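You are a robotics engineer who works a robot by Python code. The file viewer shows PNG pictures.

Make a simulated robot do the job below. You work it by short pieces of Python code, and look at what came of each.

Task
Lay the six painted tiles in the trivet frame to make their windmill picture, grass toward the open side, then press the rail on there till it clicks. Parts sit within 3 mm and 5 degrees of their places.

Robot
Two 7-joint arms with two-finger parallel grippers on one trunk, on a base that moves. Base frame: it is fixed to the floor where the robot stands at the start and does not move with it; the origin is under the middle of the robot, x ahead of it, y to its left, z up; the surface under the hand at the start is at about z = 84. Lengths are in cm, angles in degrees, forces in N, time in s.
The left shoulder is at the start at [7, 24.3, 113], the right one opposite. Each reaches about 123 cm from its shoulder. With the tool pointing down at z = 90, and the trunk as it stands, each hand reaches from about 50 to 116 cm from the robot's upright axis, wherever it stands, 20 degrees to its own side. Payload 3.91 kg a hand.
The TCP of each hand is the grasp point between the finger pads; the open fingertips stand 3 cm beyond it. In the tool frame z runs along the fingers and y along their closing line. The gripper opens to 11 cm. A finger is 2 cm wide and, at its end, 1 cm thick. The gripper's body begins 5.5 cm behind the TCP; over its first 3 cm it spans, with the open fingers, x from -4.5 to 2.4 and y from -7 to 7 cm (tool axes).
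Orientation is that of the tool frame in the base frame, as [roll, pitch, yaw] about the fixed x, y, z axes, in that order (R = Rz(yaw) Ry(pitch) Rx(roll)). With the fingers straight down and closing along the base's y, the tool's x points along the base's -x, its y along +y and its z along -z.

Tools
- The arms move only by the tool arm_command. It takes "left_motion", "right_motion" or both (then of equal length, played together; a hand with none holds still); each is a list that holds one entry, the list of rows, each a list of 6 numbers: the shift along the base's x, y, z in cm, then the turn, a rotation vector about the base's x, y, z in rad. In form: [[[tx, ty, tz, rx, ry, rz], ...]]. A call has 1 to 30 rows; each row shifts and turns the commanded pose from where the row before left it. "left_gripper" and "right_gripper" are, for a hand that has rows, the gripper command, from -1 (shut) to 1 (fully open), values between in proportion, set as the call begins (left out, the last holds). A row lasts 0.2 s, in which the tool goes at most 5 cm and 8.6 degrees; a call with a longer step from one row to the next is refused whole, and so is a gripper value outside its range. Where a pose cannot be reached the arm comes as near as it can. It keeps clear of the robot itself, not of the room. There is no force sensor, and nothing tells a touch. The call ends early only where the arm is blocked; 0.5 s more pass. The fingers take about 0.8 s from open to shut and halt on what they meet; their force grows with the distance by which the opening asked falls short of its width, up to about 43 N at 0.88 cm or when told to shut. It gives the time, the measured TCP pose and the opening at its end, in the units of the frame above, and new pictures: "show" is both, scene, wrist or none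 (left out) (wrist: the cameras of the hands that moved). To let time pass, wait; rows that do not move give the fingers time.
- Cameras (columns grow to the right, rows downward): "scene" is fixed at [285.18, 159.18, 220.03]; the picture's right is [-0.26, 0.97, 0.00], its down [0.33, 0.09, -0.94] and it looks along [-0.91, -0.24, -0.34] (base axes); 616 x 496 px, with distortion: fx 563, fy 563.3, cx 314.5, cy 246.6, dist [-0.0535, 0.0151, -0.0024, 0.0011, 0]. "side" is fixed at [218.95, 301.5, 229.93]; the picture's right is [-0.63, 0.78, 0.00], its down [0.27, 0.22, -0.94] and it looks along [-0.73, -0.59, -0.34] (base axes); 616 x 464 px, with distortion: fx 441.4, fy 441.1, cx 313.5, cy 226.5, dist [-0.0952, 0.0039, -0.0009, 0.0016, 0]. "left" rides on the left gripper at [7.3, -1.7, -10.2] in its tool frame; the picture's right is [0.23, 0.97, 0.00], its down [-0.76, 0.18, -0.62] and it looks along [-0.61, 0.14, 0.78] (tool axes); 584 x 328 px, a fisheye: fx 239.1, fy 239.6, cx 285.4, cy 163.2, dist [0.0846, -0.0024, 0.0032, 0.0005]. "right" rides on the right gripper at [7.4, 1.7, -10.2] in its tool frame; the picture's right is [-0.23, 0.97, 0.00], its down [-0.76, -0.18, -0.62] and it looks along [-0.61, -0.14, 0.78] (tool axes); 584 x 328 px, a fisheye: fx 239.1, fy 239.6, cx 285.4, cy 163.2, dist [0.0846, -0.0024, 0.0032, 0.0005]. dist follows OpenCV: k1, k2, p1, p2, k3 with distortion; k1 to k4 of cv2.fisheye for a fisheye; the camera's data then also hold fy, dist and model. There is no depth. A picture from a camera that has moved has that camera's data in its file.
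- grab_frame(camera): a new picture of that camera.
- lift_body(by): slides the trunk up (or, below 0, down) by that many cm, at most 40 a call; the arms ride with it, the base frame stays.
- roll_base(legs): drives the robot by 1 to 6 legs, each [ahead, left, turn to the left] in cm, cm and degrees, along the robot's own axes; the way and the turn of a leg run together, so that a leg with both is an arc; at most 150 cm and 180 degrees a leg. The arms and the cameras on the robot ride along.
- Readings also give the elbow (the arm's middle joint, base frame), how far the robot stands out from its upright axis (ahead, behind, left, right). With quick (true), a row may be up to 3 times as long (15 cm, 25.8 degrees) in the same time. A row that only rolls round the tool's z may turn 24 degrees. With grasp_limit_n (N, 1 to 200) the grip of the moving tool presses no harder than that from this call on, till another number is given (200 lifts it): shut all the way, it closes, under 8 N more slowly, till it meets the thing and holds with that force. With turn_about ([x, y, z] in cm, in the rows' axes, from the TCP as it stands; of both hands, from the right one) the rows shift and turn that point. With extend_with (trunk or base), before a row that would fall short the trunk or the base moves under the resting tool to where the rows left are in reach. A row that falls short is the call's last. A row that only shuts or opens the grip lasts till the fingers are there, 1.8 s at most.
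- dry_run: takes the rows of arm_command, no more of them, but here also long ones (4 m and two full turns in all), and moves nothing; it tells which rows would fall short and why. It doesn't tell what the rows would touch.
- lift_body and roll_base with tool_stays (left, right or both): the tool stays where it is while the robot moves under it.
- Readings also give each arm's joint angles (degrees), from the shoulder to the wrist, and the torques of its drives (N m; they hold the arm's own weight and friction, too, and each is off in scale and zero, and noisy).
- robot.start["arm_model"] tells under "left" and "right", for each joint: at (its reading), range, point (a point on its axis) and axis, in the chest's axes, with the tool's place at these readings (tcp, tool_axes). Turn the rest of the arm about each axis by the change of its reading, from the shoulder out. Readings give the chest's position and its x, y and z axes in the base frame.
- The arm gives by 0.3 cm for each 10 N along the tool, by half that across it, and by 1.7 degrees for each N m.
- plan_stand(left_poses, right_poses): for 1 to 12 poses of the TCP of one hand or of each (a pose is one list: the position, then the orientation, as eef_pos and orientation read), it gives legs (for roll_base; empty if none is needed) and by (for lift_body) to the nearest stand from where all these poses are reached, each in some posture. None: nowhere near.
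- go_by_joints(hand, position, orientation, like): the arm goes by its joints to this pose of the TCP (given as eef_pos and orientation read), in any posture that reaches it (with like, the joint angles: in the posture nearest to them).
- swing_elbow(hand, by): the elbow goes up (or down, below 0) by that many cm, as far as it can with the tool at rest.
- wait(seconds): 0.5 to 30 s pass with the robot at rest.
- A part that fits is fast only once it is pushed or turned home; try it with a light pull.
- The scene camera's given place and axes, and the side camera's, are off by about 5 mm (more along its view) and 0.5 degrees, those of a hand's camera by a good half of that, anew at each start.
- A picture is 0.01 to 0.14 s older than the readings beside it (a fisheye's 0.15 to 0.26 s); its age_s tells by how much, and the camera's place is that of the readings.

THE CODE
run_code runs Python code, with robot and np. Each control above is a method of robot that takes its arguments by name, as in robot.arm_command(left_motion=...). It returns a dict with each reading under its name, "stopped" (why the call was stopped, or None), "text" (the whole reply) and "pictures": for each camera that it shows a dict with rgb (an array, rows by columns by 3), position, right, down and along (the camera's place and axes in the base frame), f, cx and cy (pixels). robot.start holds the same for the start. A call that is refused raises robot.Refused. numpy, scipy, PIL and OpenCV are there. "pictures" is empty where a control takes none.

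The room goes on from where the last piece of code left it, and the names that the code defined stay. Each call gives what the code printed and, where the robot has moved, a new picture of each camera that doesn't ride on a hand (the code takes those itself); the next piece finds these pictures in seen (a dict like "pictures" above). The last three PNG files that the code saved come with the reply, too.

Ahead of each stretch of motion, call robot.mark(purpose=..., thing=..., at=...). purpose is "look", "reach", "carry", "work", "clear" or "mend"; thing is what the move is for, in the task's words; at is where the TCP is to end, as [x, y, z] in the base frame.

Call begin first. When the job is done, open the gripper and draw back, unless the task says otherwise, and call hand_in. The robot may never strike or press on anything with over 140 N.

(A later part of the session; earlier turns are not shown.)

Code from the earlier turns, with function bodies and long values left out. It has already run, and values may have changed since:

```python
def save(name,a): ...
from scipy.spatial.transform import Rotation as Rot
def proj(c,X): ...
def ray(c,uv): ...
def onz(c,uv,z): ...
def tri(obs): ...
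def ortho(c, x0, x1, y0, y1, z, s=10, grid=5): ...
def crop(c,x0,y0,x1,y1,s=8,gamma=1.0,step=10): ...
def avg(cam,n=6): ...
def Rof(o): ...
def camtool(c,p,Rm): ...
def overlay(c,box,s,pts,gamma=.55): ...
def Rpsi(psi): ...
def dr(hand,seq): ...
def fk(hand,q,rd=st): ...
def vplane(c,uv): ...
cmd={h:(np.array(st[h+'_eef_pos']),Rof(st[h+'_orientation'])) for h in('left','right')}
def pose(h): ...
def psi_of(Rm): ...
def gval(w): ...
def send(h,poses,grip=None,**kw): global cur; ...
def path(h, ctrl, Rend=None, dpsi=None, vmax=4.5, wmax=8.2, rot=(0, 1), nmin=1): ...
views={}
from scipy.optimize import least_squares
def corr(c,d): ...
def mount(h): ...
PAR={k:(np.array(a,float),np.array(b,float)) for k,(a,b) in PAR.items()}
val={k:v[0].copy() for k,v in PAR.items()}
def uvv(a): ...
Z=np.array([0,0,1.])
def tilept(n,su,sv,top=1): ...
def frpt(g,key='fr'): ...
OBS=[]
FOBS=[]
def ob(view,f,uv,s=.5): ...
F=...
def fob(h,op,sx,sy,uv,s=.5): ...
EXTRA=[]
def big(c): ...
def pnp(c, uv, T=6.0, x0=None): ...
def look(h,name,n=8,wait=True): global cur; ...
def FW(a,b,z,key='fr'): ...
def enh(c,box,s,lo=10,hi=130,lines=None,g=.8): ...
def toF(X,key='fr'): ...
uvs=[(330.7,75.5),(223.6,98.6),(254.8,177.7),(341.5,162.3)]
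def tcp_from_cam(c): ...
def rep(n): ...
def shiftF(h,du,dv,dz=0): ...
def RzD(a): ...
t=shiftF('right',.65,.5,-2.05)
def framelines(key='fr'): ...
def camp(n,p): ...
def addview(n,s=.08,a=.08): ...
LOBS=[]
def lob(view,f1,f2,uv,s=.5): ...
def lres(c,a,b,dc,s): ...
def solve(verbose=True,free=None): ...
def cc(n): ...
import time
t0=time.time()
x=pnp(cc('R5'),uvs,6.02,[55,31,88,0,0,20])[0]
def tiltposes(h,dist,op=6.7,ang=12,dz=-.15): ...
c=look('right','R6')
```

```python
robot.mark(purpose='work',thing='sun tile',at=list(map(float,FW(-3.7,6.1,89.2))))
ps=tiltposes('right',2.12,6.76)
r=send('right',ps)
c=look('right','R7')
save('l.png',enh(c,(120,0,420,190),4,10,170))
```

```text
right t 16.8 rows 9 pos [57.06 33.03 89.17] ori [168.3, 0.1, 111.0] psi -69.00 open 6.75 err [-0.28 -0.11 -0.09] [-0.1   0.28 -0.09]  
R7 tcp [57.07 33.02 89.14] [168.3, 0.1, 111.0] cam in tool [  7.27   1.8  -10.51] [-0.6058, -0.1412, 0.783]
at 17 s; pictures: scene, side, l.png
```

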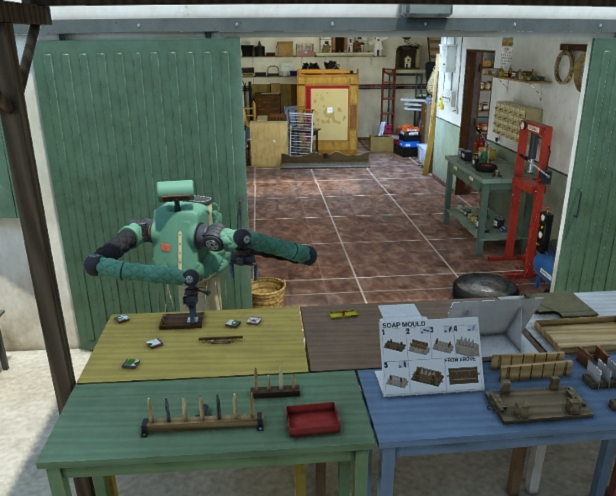

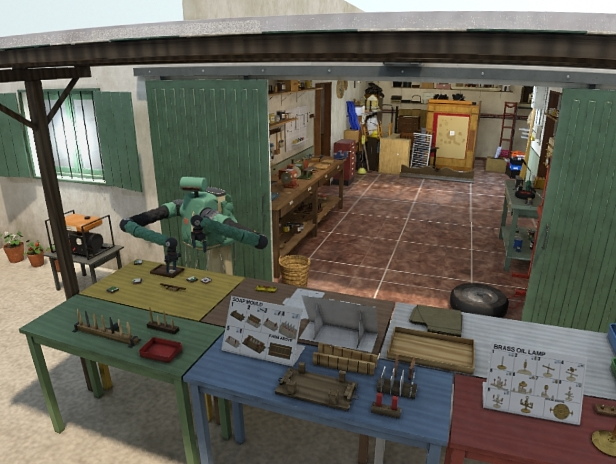

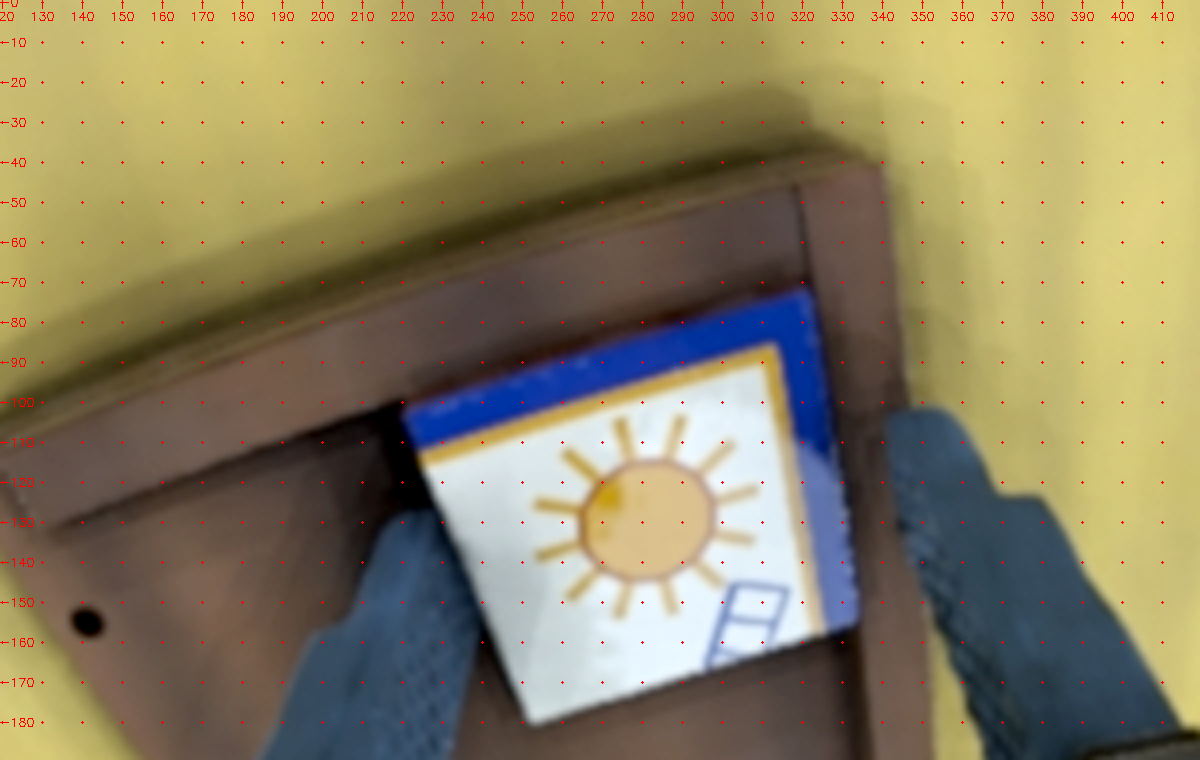

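```python
addview('R7')
for k,uv,s in [('holeL',(141.5,155),.4),('BLo',(340,41),.6)]: ob('R7',frpt(F[k]),uv,s)
lob('R7',frpt(F['ELi']),frpt(F['BLi']),[(205,104.5)],.7)
lob('R7',frpt(F['BLi']),frpt(F['BRi']),[(337.5,175)],.7);lob('R7',frpt(F['BLo']),frpt(F['BRo']),[(352.5,180),(345,90)],.7)
solve(2,['vR7'])
x=pnp(cc('R7'),[(321.7,71.5),(220,101.7),(251.7,181.3),(334.5,155)],6.02,[55,31,88,0,0,20]);print(x[1]);x=x[0];print(toF(x[:3]),x[3:]-[0,0,val['fr'][2]])
save('l.png',enh(cc('R7'),(200,30,380,190),6,0,130,framelines()))
```

```text
vR7 [-0.18  0.02  0.04 -0.01 -0.04  0.01] +- [0.03 0.03 0.04 0.08 0.08 0.07]
rms 0.6334044463650882
0.3186992382048004
[-3.08  6.05 86.4 ] [-1.08  0.44  0.05]
at 17 s; pictures: l.png
```

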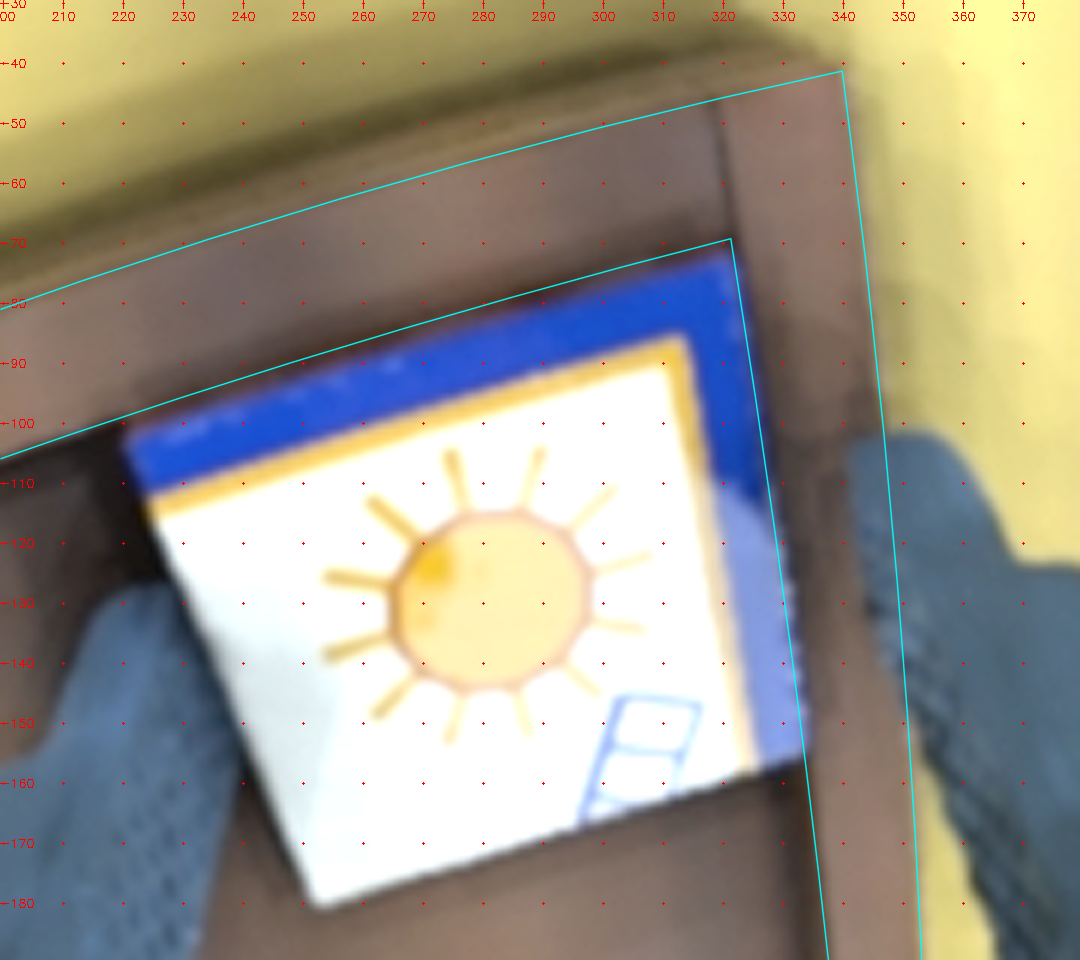

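```python
Q=onz(cc('R0'),[(369.8,165.5),(389.5,172.5),(385,143)],85.17);print(Q,(Q[1]+Q[2])/2,np.degrees(np.arctan2(*(Q[2]-Q[0])[1::-1])))
b=(Q[1]+Q[2])/2
def curpsi(h):
    return PSI[h]
PSI={'right':psi_of(cmd['right'][1]),'left':0.}
def goto(h,ctrl,psi,grip=None,**kw):
    ps=path(h,ctrl,Rpsi(psi),psi-PSI[h],**kw);r=send(h,ps,grip);PSI[h]=psi;return r
u,v=uvv(val['fr'][2])
robot.mark(purpose='reach',thing='birds tile',at=[float(b[0]),float(b[1]),87.3])
tg=np.r_[b[:2],94.]
ps=path('right',[cmd['right'][0]-1.0*u+9*Z,tg+5*Z,tg],Rpsi(55),55-PSI['right'],rot=(.13,.97))
print(len(ps),[toF(p[0]).round(1).tolist() for p in ps[:5]])
r=send('right',ps,gval(9.0));PSI['right']=55
print(r['right_joint angles'])
c=look('right','R8')
save('r.png',big(c));save('l.png',ortho(cc('R8'),73,91,16,34,85.17,45,2))
```

```text
[[82.   20.16 85.17]
 [85.23 24.91 85.17]
 [76.63 23.52 85.17]] [80.93 24.21 85.17] 147.99966413473882
18 [[-2.7, 5.8, 91.8], [-1.9, 4.9, 93.2], [-0.9, 4.0, 94.2], [0.2, 3.0, 95.0], [1.5, 1.9, 95.6]]
right t 21.5 rows 18 pos [80.84 23.75 93.84] ori [180.0, 0.0, -125.1] psi 54.90 open 8.95 err [-0.09 -0.46 -0.16] [ 0.   0.  -0.1]  
[91.2, 2.8, -91.0, 75.1, -88.8, 88.9, -162.7]
R8 tcp [80.89 23.76 93.87] [-180.0, 0.0, -125.1] cam in tool [  7.4    1.85 -10.31] [-0.6077, -0.1388, 0.7819]
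at 22 s; pictures: scene, side, r.png, l.png
```

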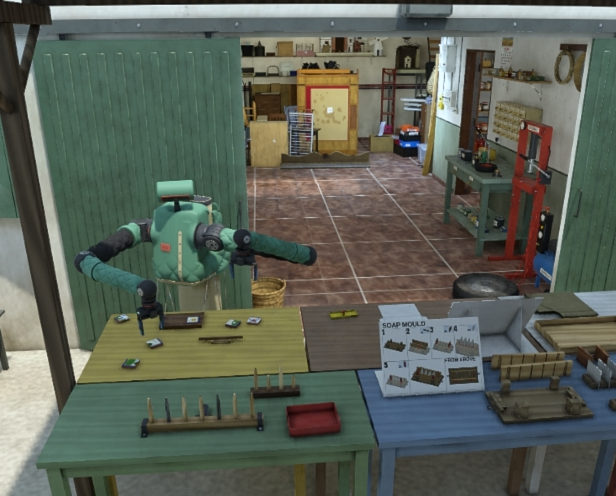

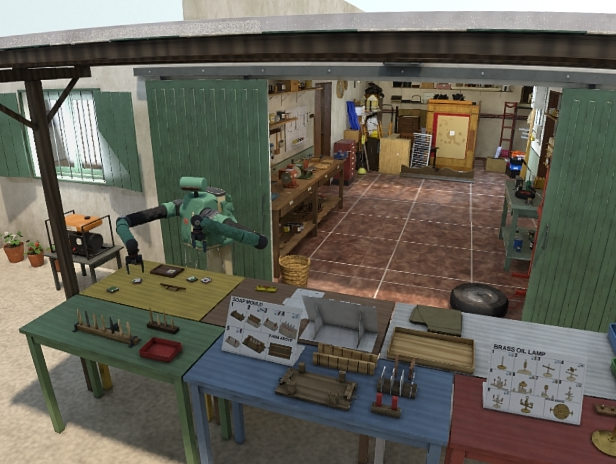

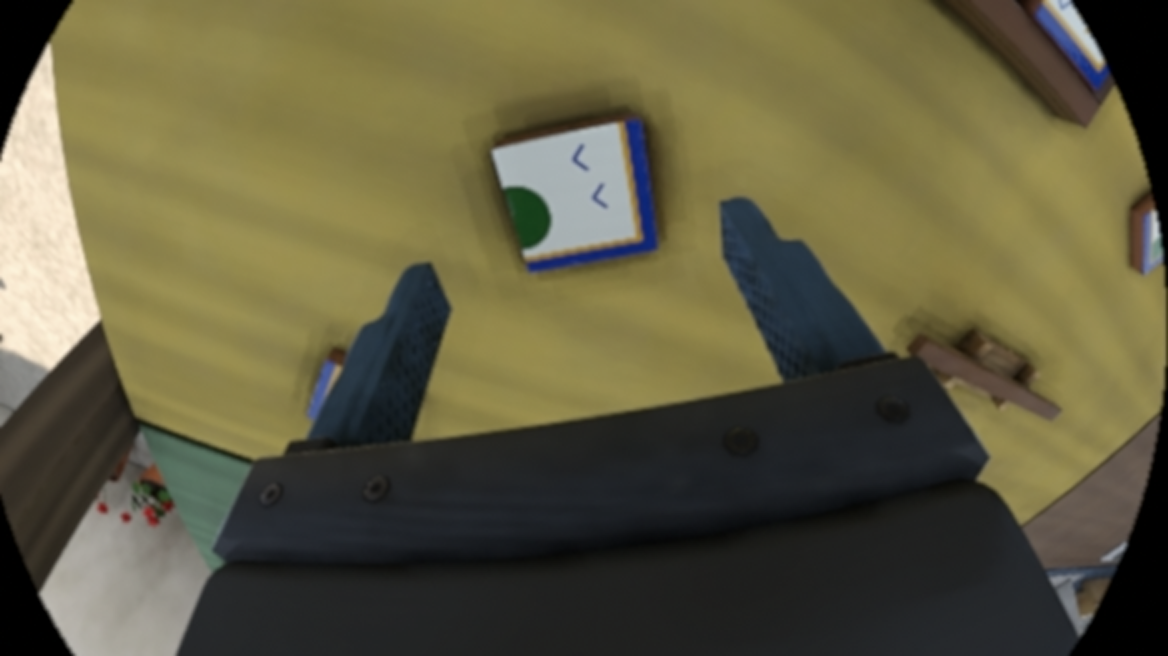

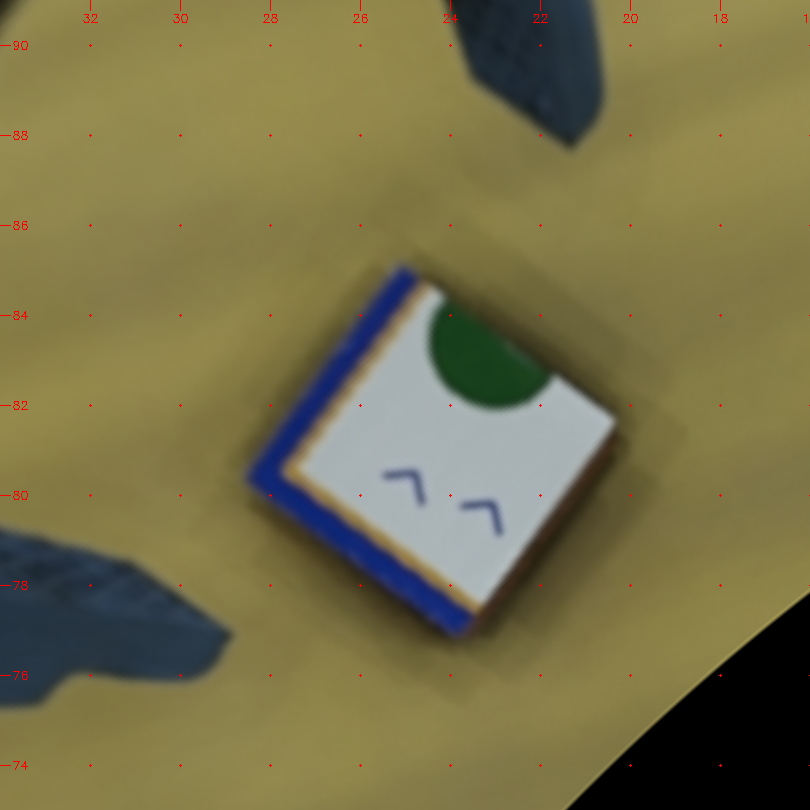

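```python
s=val['sails'];print(s)
robot.mark(purpose='reach',thing='sails tile',at=[float(s[0]),float(s[1]),87.25])
tg=np.r_[s[:2],92.5]
r=goto('left',[tg+8*Z,tg],s[2]-90,gval(9.0))
print(r['left_joint angles'],r['left_elbow'])
c=look('left','L1');rep('L1')
save('r.png',big(c));save('l.png',crop(c,170,30,410,200,5,.7))
```

```text
[ 47.28  61.66 182.21]
left t 25.7 rows 13 pos [47.15 61.64 92.62] ori [-180.0, -0.4, -88.0] psi 92.00 open 9.0 err [-0.13 -0.02  0.12] [-0.4  -0.01 -0.21]  
[-33.9, 70.6, 44.8, 126.2, 81.9, -106.3, 114.4] [0.7, 76.34, 98.7]
L1 tcp [47.18 61.63 92.6 ] [179.9, -0.4, -88.0] cam in tool [  7.47  -1.65 -10.16] [-0.6088, 0.1382, 0.7812]
L1 tcp(cam) [47.12 61.52 92.61] -cmd [-0.16 -0.15  0.11] [-0.33  0.04 -0.25]
at 26 s; pictures: scene, side, r.png, l.png
```

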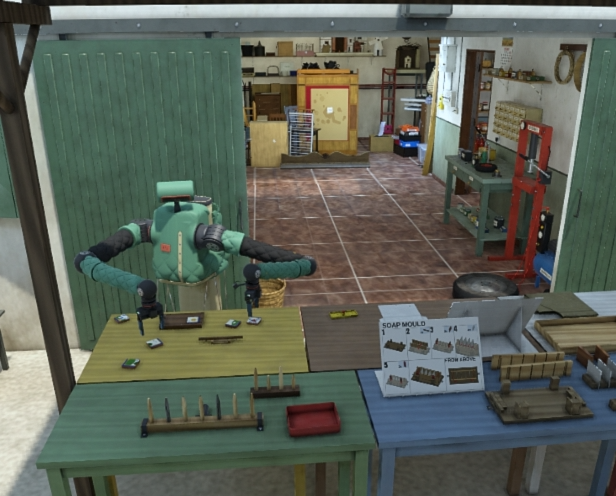

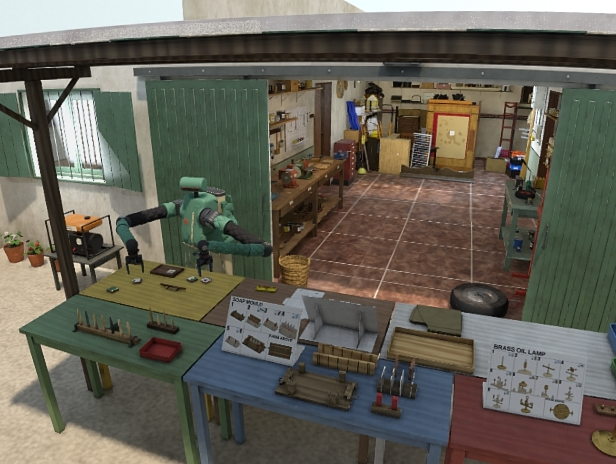

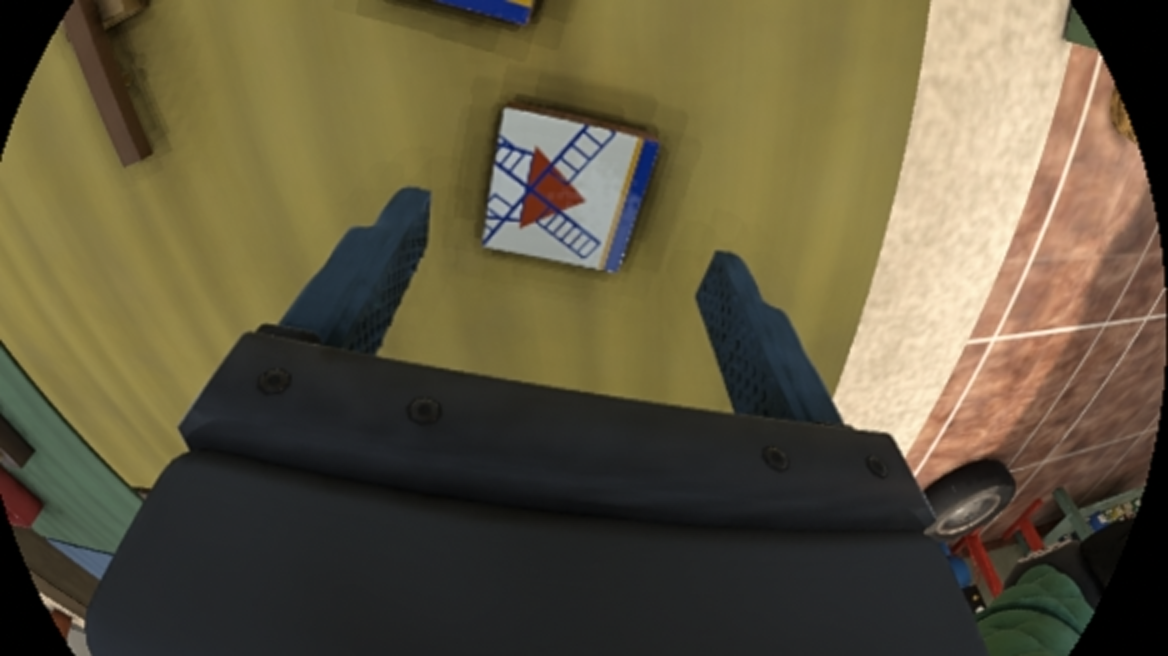

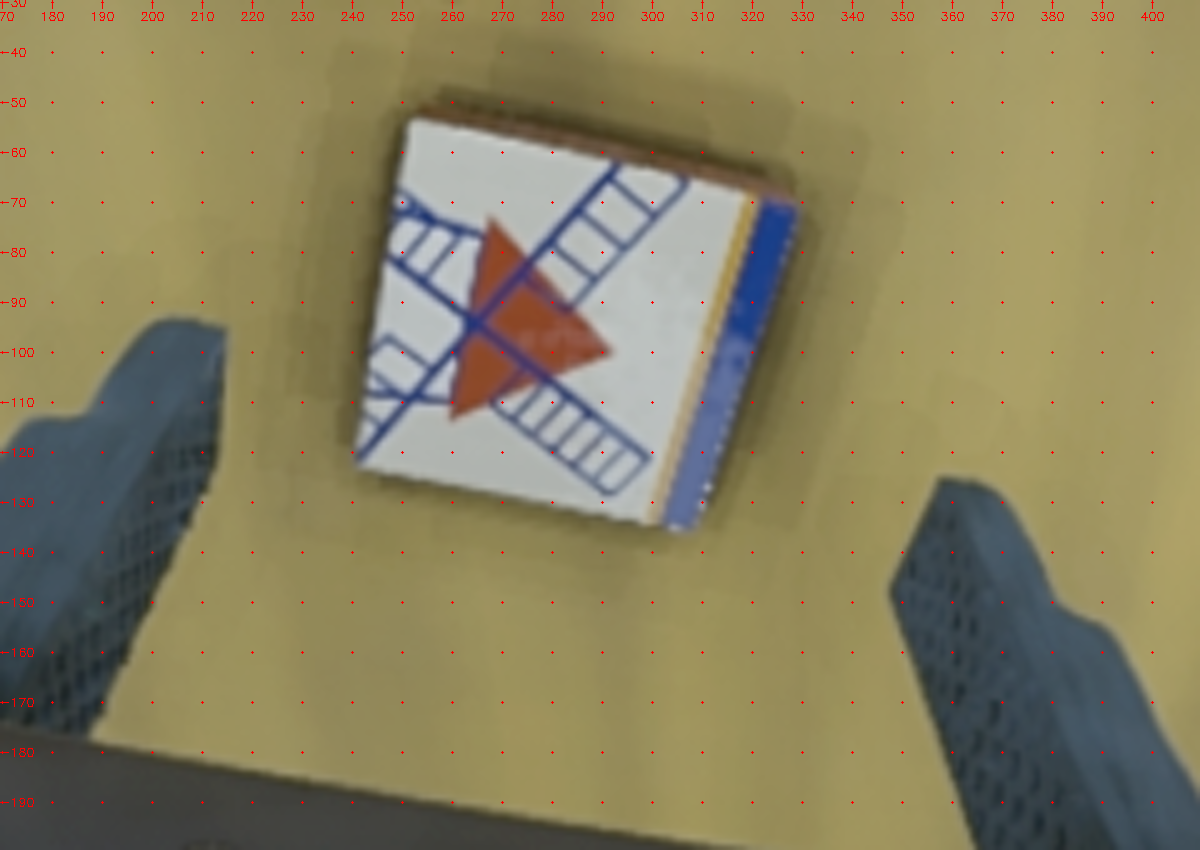

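```python
addview('L1')
for (su,sv),uv in {(1,1):(329.6,70),(-1,1):(251.5,52.8),(-1,-1):(240.5,122.7),(1,-1):(308.5,136.4)}.items(): ob('L1',tilept('sails',su,sv),uv,.4)
for a in [(1,-1,(215.2,95.2)),(-1,-1,(212.5,123.3)),(1,1,(357.2,124.8)),(-1,1,(347.5,148.3))]: fob('left',9.0,*a)
solve()
def best(n):
    # TCP pose in the fitted world of view n
    c=cc(n);m=corr(mount(c['hand']),val['d'+c['hand']])
    A=np.array([c['right'],c['down'],c['along']]).T;B=np.array([m['right'],m['down'],m['along']]).T
    Rm=Rot.from_matrix(A@np.linalg.inv(B)).as_matrix();return c['position']-Rm@m['position'],Rm
def rebase(n):
    h=views[n]['hand'];p,Rm=best(n);v_=views[n]
    Rm=Rot.from_matrix([Rm,v_['tR']]).mean().as_matrix()
    print('rebase',p-cmd[h][0],np.degrees(Rot.from_matrix(Rm@cmd[h][1].T).as_rotvec()));cmd[h]=(p,Rm)
    PSI[h]+=(psi_of(Rm)-PSI[h]+180)%360-180
rebase('L1')
s=val['sails'];ZG=val['zt'][0]+3.4;print(ZG)
tg=np.r_[s[:2],ZG]
r=goto('left',[tg+3*Z,tg],s[2]-90,vmax=2.0,rot=(0,.6))
r=send('left',[cmd['left']],-1,grasp_limit_n=20)
c=look('left','L2',wait=False);rep('L2')
save('l.png',crop(c,190,50,390,200,6,.7))
```

```text
dleft [ 0.08  0.25  0.04  0.03 -0.13  0.24] +- [0.04 0.06 0.09 0.18 0.14 0.1 ]
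dright [-0.14 -0.13  0.37  0.27  0.08 -0.08] +- [0.04 0.06 0.09 0.18 0.15 0.1 ]
zt [83.92] +- [0.14]
th [1.21] +- [0.09]
T [6.03] +- [0.03]
fing [0.06 0.96 2.98] +- [0.03 0.01 0.05]
sun [98.96  7.86 14.79] +- [0.09 0.11 0.26]
door [ 63.41  -5.03 147.46] +- [0.14 0.14 1.1 ]
sheep [ 53.01  52.65 -93.07] +- [0.07 0.07 0.55]
sails [ 47.28  61.71 182.02] +- [0.06 0.07 0.25]
fr [62.39 28.36 20.61] +- [0.06 0.06 0.13]
fd [18.23 12.16  1.37  1.33  1.21  0.89  7.01 12.86] +- [0.08 0.07 0.02 0.05 0.11 0.07 0.03 0.06]
rms 0.6506937422971013
rebase [-0.17 -0.17  0.17] [-0.37  0.06 -0.23]
87.31969997102259
left t 27.5 rows 5 pos [47.32 61.8  87.27] ori [179.7, 0.3, -87.6] psi 92.40 open 9.0 err [ 0.04  0.09 -0.05] [0.29 0.31 0.38]  
left t 30.0 rows 1 pos [47.29 61.76 87.32] ori [179.9, 0.5, -87.8] psi 92.20 open 5.93 err [0.01 0.05 0.  ] [0.5  0.12 0.18]  
L2 tcp [47.29 61.76 87.32] [179.9, 0.5, -87.8] cam in tool [  7.39  -1.82 -10.26] [-0.6055, 0.142, 0.783]
L2 tcp(cam) [47.34 61.71 87.37] -cmd [ 0.06 -0.    0.05] [0.4  0.2  0.23]
at 30 s; pictures: scene, side, l.png
```

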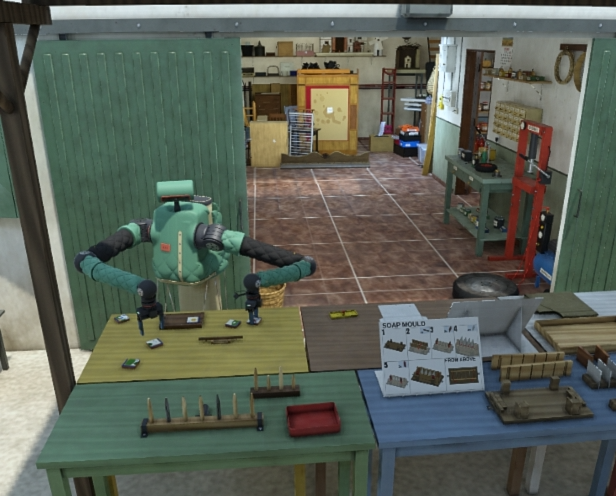

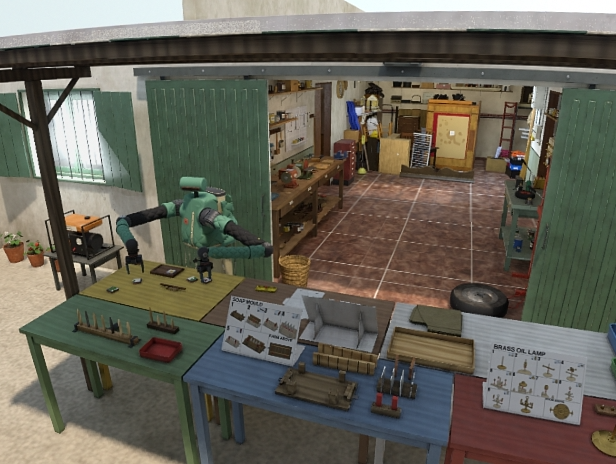

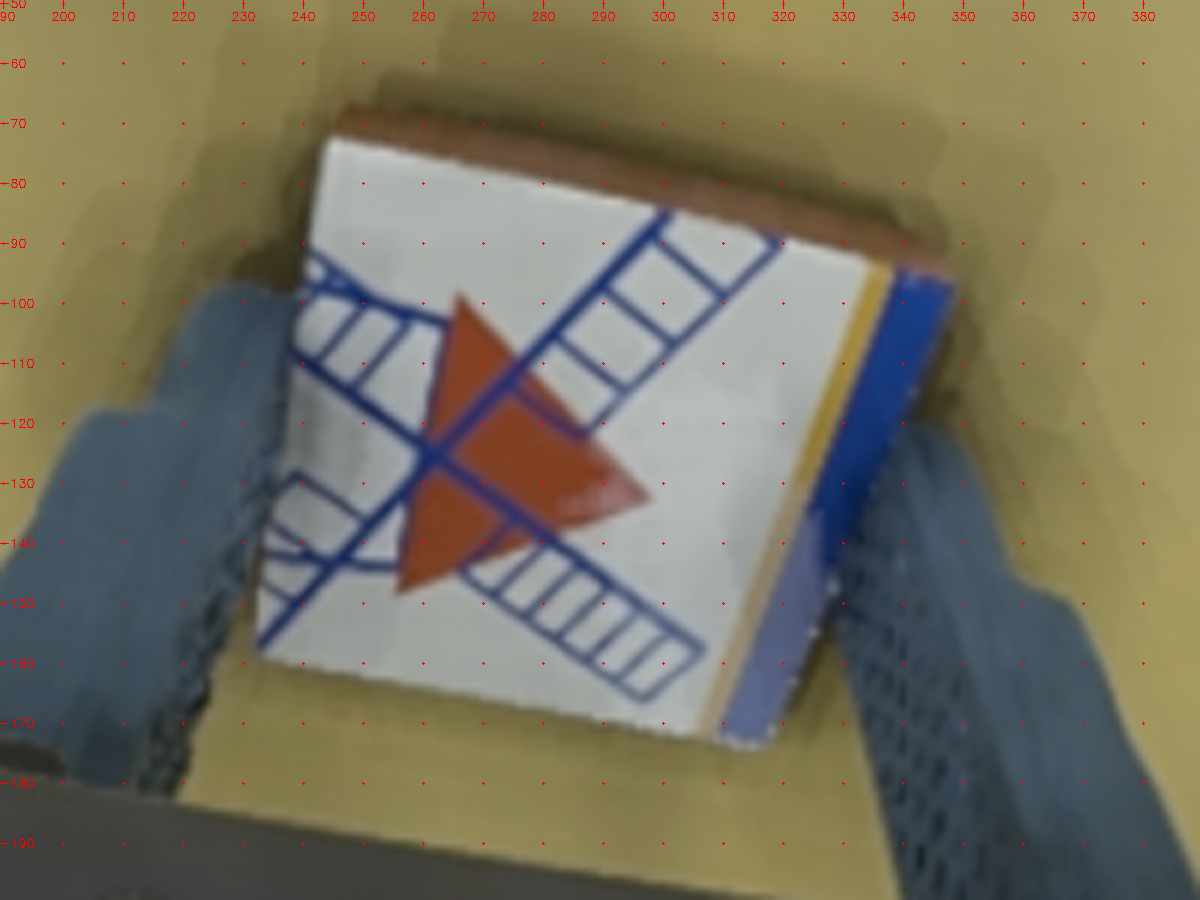

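```python
cmd['left']=(cmd['left'][0],best('L2')[1]);PSI['left']=psi_of(cmd['left'][1])
uvS=[(349,96.7),(244.2,72),(231.8,159),(317.3,174.7)]
def inhand(n,uv):
    h=views[n]['hand'];m=corr(mount(h),val['d'+h])
    x,e=pnp(m,uv,val['T'][0],[0,0,2.2,180,0,90]);Rm=Rot.from_euler('xyz',x[3:],degrees=True).as_matrix()
    print('in hand',x[:3],'up',Rm[:,0].round(3).tolist(),'n',Rm[:,2].round(3).tolist(),'e %.2f'%e);return x[:3],Rm
ih=inhand('L2',uvS)
def rows_of(h,poses):
    p,Rm=cmd[h];rows=[]
    for q,Q in poses:
        rows.append([float(x) for x in list(q-p)+list(Rot.from_matrix(Q@Rm.T).as_rotvec())]);p,Rm=q,Q
    return rows
def dry(h,poses): return robot.dry_run(**{h+'_motion':[rows_of(h,poses)]})['text']
psi=val['fr'][2]-90;tg=FW(-4.9,-0.2,90.5)
ps=path('left',[cmd['left'][0]+9*Z,tg+7*Z,tg],Rpsi(psi),psi-PSI['left'],rot=(.08,.93))
d=dry('left',ps);print(len(ps),d)
if 'every row' in d:
    robot.mark(purpose='carry',thing='sails tile',at=list(map(float,FW(-4.8,0.05,88.55))))
    r=send('left',ps);PSI['left']=psi;print(r['left_joint angles'],r['left_elbow'])
    c=look('left','L3');rep('L3')
    save('r.png',big(c));save('l.png',enh(cc('L3'),(140,0,420,200),5,10,200,framelines()))
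```

```text
in hand [-0.12  0.05  2.34] up [-0.01, 1.0, -0.001] n [0.008, -0.001, -1.0] e 0.07
23 every row is in reach
left t 34.9 rows 23 pos [58.1  26.59 90.39] ori [-179.6, 0.0, 110.5] psi -69.50 open 5.93 err [ 0.22  0.14 -0.11] [-0.14  0.37 -0.11]  
[-51.2, 127.5, 40.4, 130.7, 97.0, -63.0, -3.0] [35.74, 65.65, 132.36]
L3 tcp [58.08 26.56 90.42] [-179.6, 0.0, 110.5] cam in tool [  7.3   -1.73 -10.2 ] [-0.6078, 0.1419, 0.7813]
L3 tcp(cam) [58.13 26.52 90.43] -cmd [ 0.26  0.07 -0.07] [-0.18  0.32 -0.05]
at 35 s; pictures: scene, side, r.png, l.png
```

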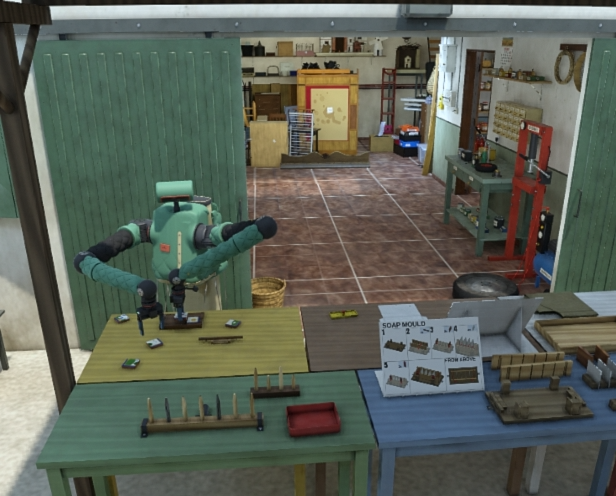

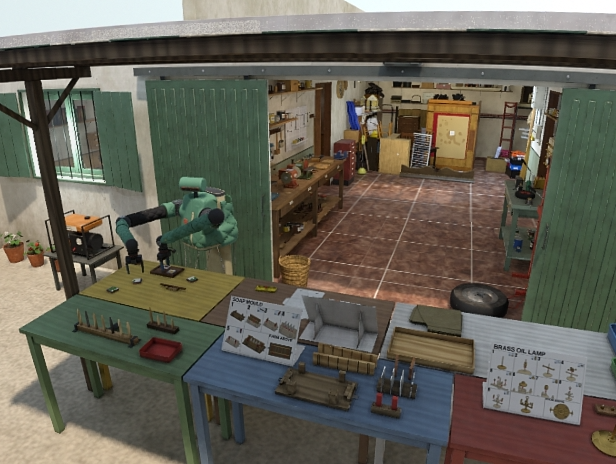

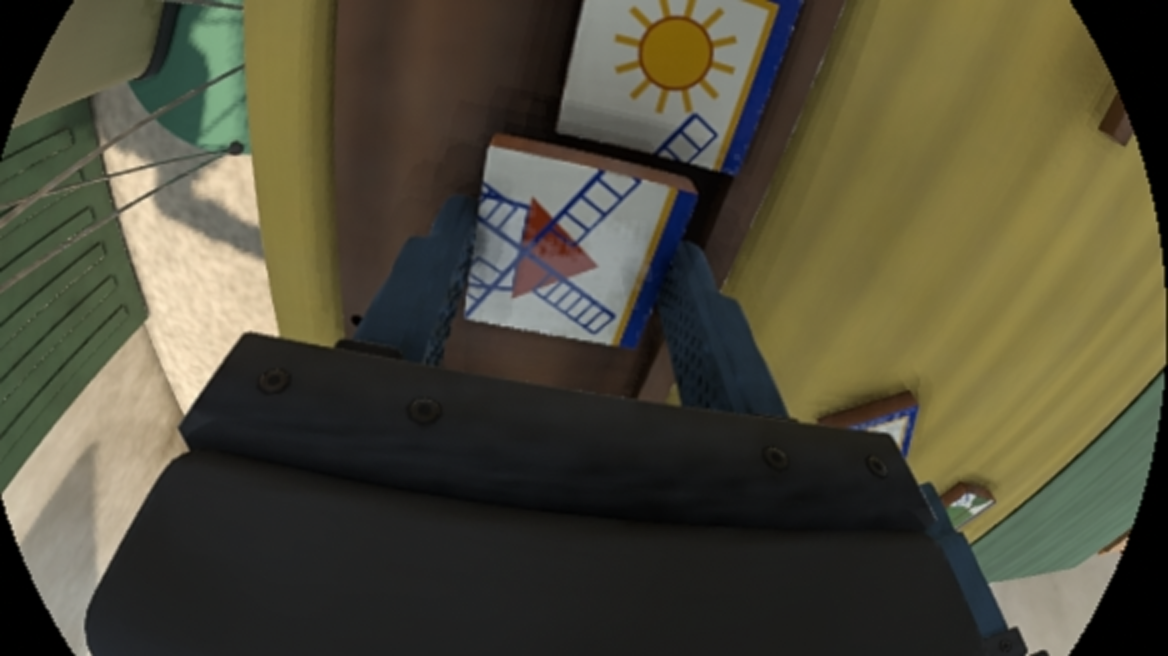

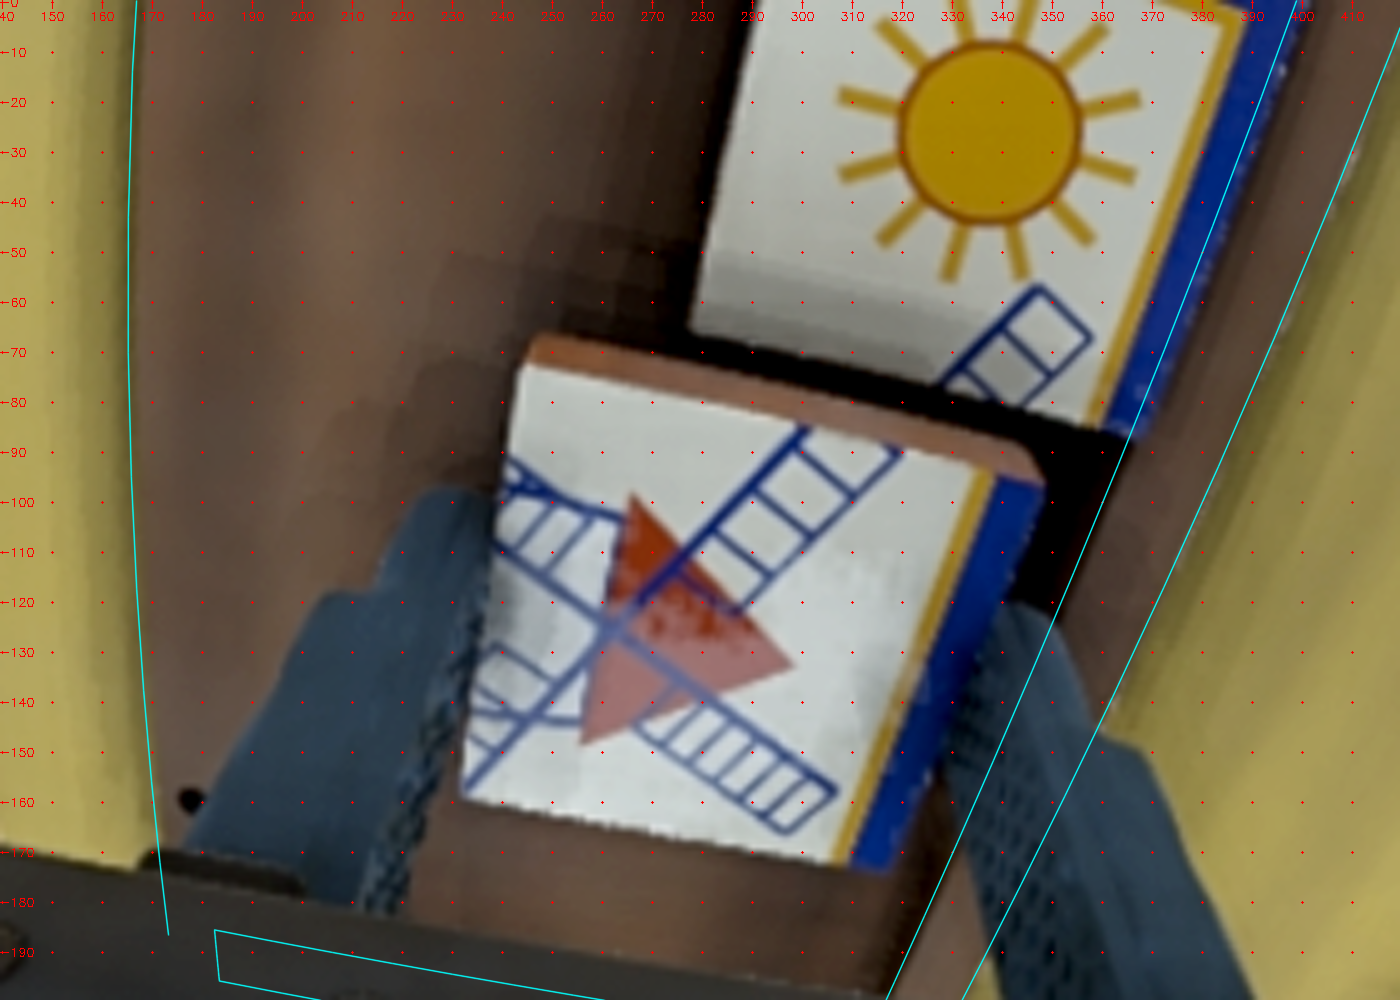

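```python
from scipy.ndimage import map_coordinates,gaussian_filter1d
def edgepts(c,A,B,out,ch=2,n=24,rng=2.5,thr=6,t0=.06,t1=.94,pol=-1):
    # subpixel edge points near the 3D segment A-B; 'out' is the outward direction; pol -1: darker outside
    img=c['rgb'].astype(float);img=img[...,ch] if isinstance(ch,int) else img@np.array(ch,float)
    t=np.linspace(t0,t1,n)[:,None];X=A+(B-A)*t
    p=proj(c,X);d=proj(c,X+(B-A)*1e-3)-p;d/=np.linalg.norm(d,axis=1,keepdims=True);nn=np.c_[-d[:,1],d[:,0]]
    sg=np.sign(((proj(c,X+out*.05)-p)*nn).sum(1));nn*=sg[:,None]
    s=np.arange(-rng-1.5,rng+1.51,.1);res=[]
    for pi,ni,di in zip(p,nn,d):
        if not(3<pi[0]<580 and 3<pi[1]<324): continue
        pr=np.mean([map_coordinates(img,(pi+k*di+s[:,None]*ni)[:,::-1].T,order=3,mode='nearest',prefilter=False) for k in(-1,0,1)],0)
        g=pol*gaussian_filter1d(pr,3,order=1)*10;m=np.abs(s)<=rng;i=np.argmax(np.where(m,g,-1e9))
        if g[i]>thr and abs(s[i])<rng-.05: res.append(pi+s[i]*ni)
    return np.array(res).reshape(-1,2)
def tcorn(x,T):
    Q=np.array([[1,1,0],[-1,1,0],[-1,-1,0],[1,-1,0]])*T/2
    return Q@Rot.from_euler('xyz',x[3:],degrees=True).as_matrix().T+x[:3]
SIDE={'L':(0,1),'B':(1,2),'R':(2,3),'T':(3,0)}
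def fittile(c,x0,sides='LBRT',zs=1.,ts=.05,T=None,tr={},rng=2.5,show=None):
    T=T or val['T'][0];x=np.array(x0,float);x0=x.copy();Mx=np.array([c['right'],c['down'],c['along']])
    for it in range(3):
        Cn=tcorn(x,T);E={}
        for sd in sides:
            i,j=SIDE[sd];mid=(Cn[i]+Cn[j])/2;a,b=tr.get(sd,(.06,.94))
            p=edgepts(c,Cn[i],Cn[j],(mid-x[:3])/3,rng=rng if it==0 else 1.5,t0=a,t1=b)
            if len(p): E[sd]=(p,ray(c,p)@Mx.T)
        def res(y):
            Cn=tcorn(y,T);return np.concatenate([lres(c,Cn[SIDE[sd][0]],Cn[SIDE[sd][1]],dc,.4) for sd,(p,dc) in E.items()]+[[(y[2]-x0[2])/zs,(y[3]-x0[3])/ts,(y[4]-x0[4])/ts],(y[:2]-x0[:2])/3])
        s=least_squares(res,x,loss='cauchy');x=s.x
    f=toF(x[:3]);print('tile u,v,z',f,'yaw %.2f'%((x[5]-val['fr'][2]+180)%360-180),'tilt',x[3:5],{k:len(v[0]) for k,v in E.items()},'med px %.2f'%(np.median(np.abs(s.fun))*.4))
    if show is not None: Cn=tcorn(x,T);show.append(list(Cn)+[Cn[0]])
    return x
def cell(a,b,z=None): return np.r_[FW(a,b,z or val['zt'][0]+val['fd'][4]+val['th'][0]),0,0,val['fr'][2]]
c=cc('L3');sh=[]
x0=pnp(c,uvS,6.03,cell(-4.9,0,88))[0];xh=fittile(c,x0,ts=2,show=sh)
print(toF(onz(c,[(277.3,65.7),(368.5,87.8),(290.5,0),(401,0)],86.35)))
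xs=fittile(c,cell(-2.95,6.05),'BRT',rng=4,show=sh)
print('holeR',toF(onz(c,[(177.7,159.7)],85.13)))
save('l.png',enh(c,(200,0,420,190),6,10,200,sh))
```

```text
tile u,v,z [-4.6  -0.32 88.16] yaw -0.62 tilt [0.36 0.94] {'L': 21, 'B': 23, 'R': 24, 'T': 18} med px 0.12
[[-5.87  2.92 86.35]
 [ 0.09  2.98 86.35]
 [-5.96  6.78 86.35]
 [ 0.    8.64 86.35]]
tile u,v,z [-2.89  5.91 86.15] yaw 0.56 tilt [ 0. -0.] {'B': 15, 'R': 24, 'T': 23} med px 0.10
holeR [[-12.77  -6.96  85.13]]
at 35 s; pictures: l.png
```

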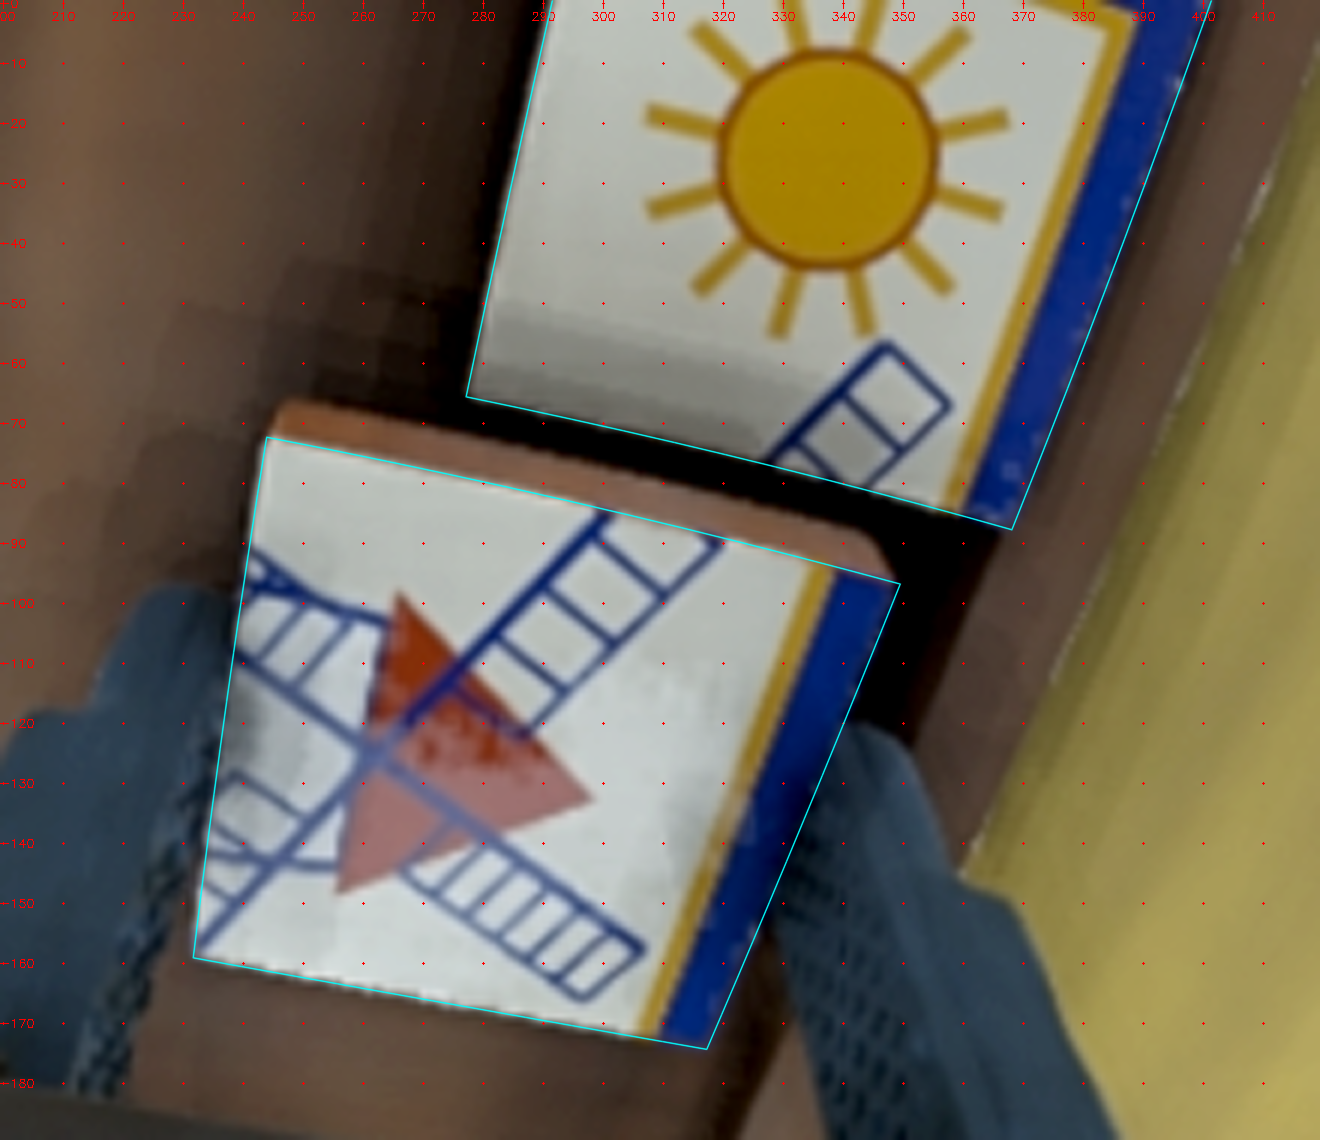

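```python
t=shiftF('left',-.05,0,-1.72)
r=send('left',path('left',[t+1.2*Z,t],RzD(.8)@cmd['left'][1],vmax=.8,rot=(0,.4)));PSI['left']+=.8
c=look('left','L4');rep('L4');c=cc('L4');sh=[]
x0=pnp(c,uvS,6.03,cell(-4.9,0,88))[0];xh=fittile(c,x0,ts=2,show=sh)
xs=fittile(c,cell(-2.95,5.95),'BRT',rng=4,show=sh)
save('l.png',enh(c,(200,0,420,190),6,10,200,sh))
```

```text
left t 36.6 rows 4 pos [58.   26.57 88.86] ori [-179.4, 0.1, 111.4] psi -68.60 open 5.93 err [0.17 0.14 0.08] [-0.31  0.52 -0.01]  
L4 tcp [58.01 26.57 88.87] [-179.4, 0.1, 111.4] cam in tool [  7.36  -1.64 -10.2 ] [-0.6061, 0.1426, 0.7825]
L4 tcp(cam) [58.1  26.63 88.86] -cmd [0.28 0.2  0.08] [-0.25  0.5   0.08]
tile u,v,z [-4.57 -0.21 86.58] yaw 0.19 tilt [0.38 1.25] {'L': 23, 'B': 24, 'R': 24, 'T': 19} med px 0.10
tile u,v,z [-2.84  5.94 86.24] yaw 0.45 tilt [-0. -0.] {'B': 16, 'R': 23, 'T': 24} med px 0.10
at 37 s; pictures: scene, side, l.png
```

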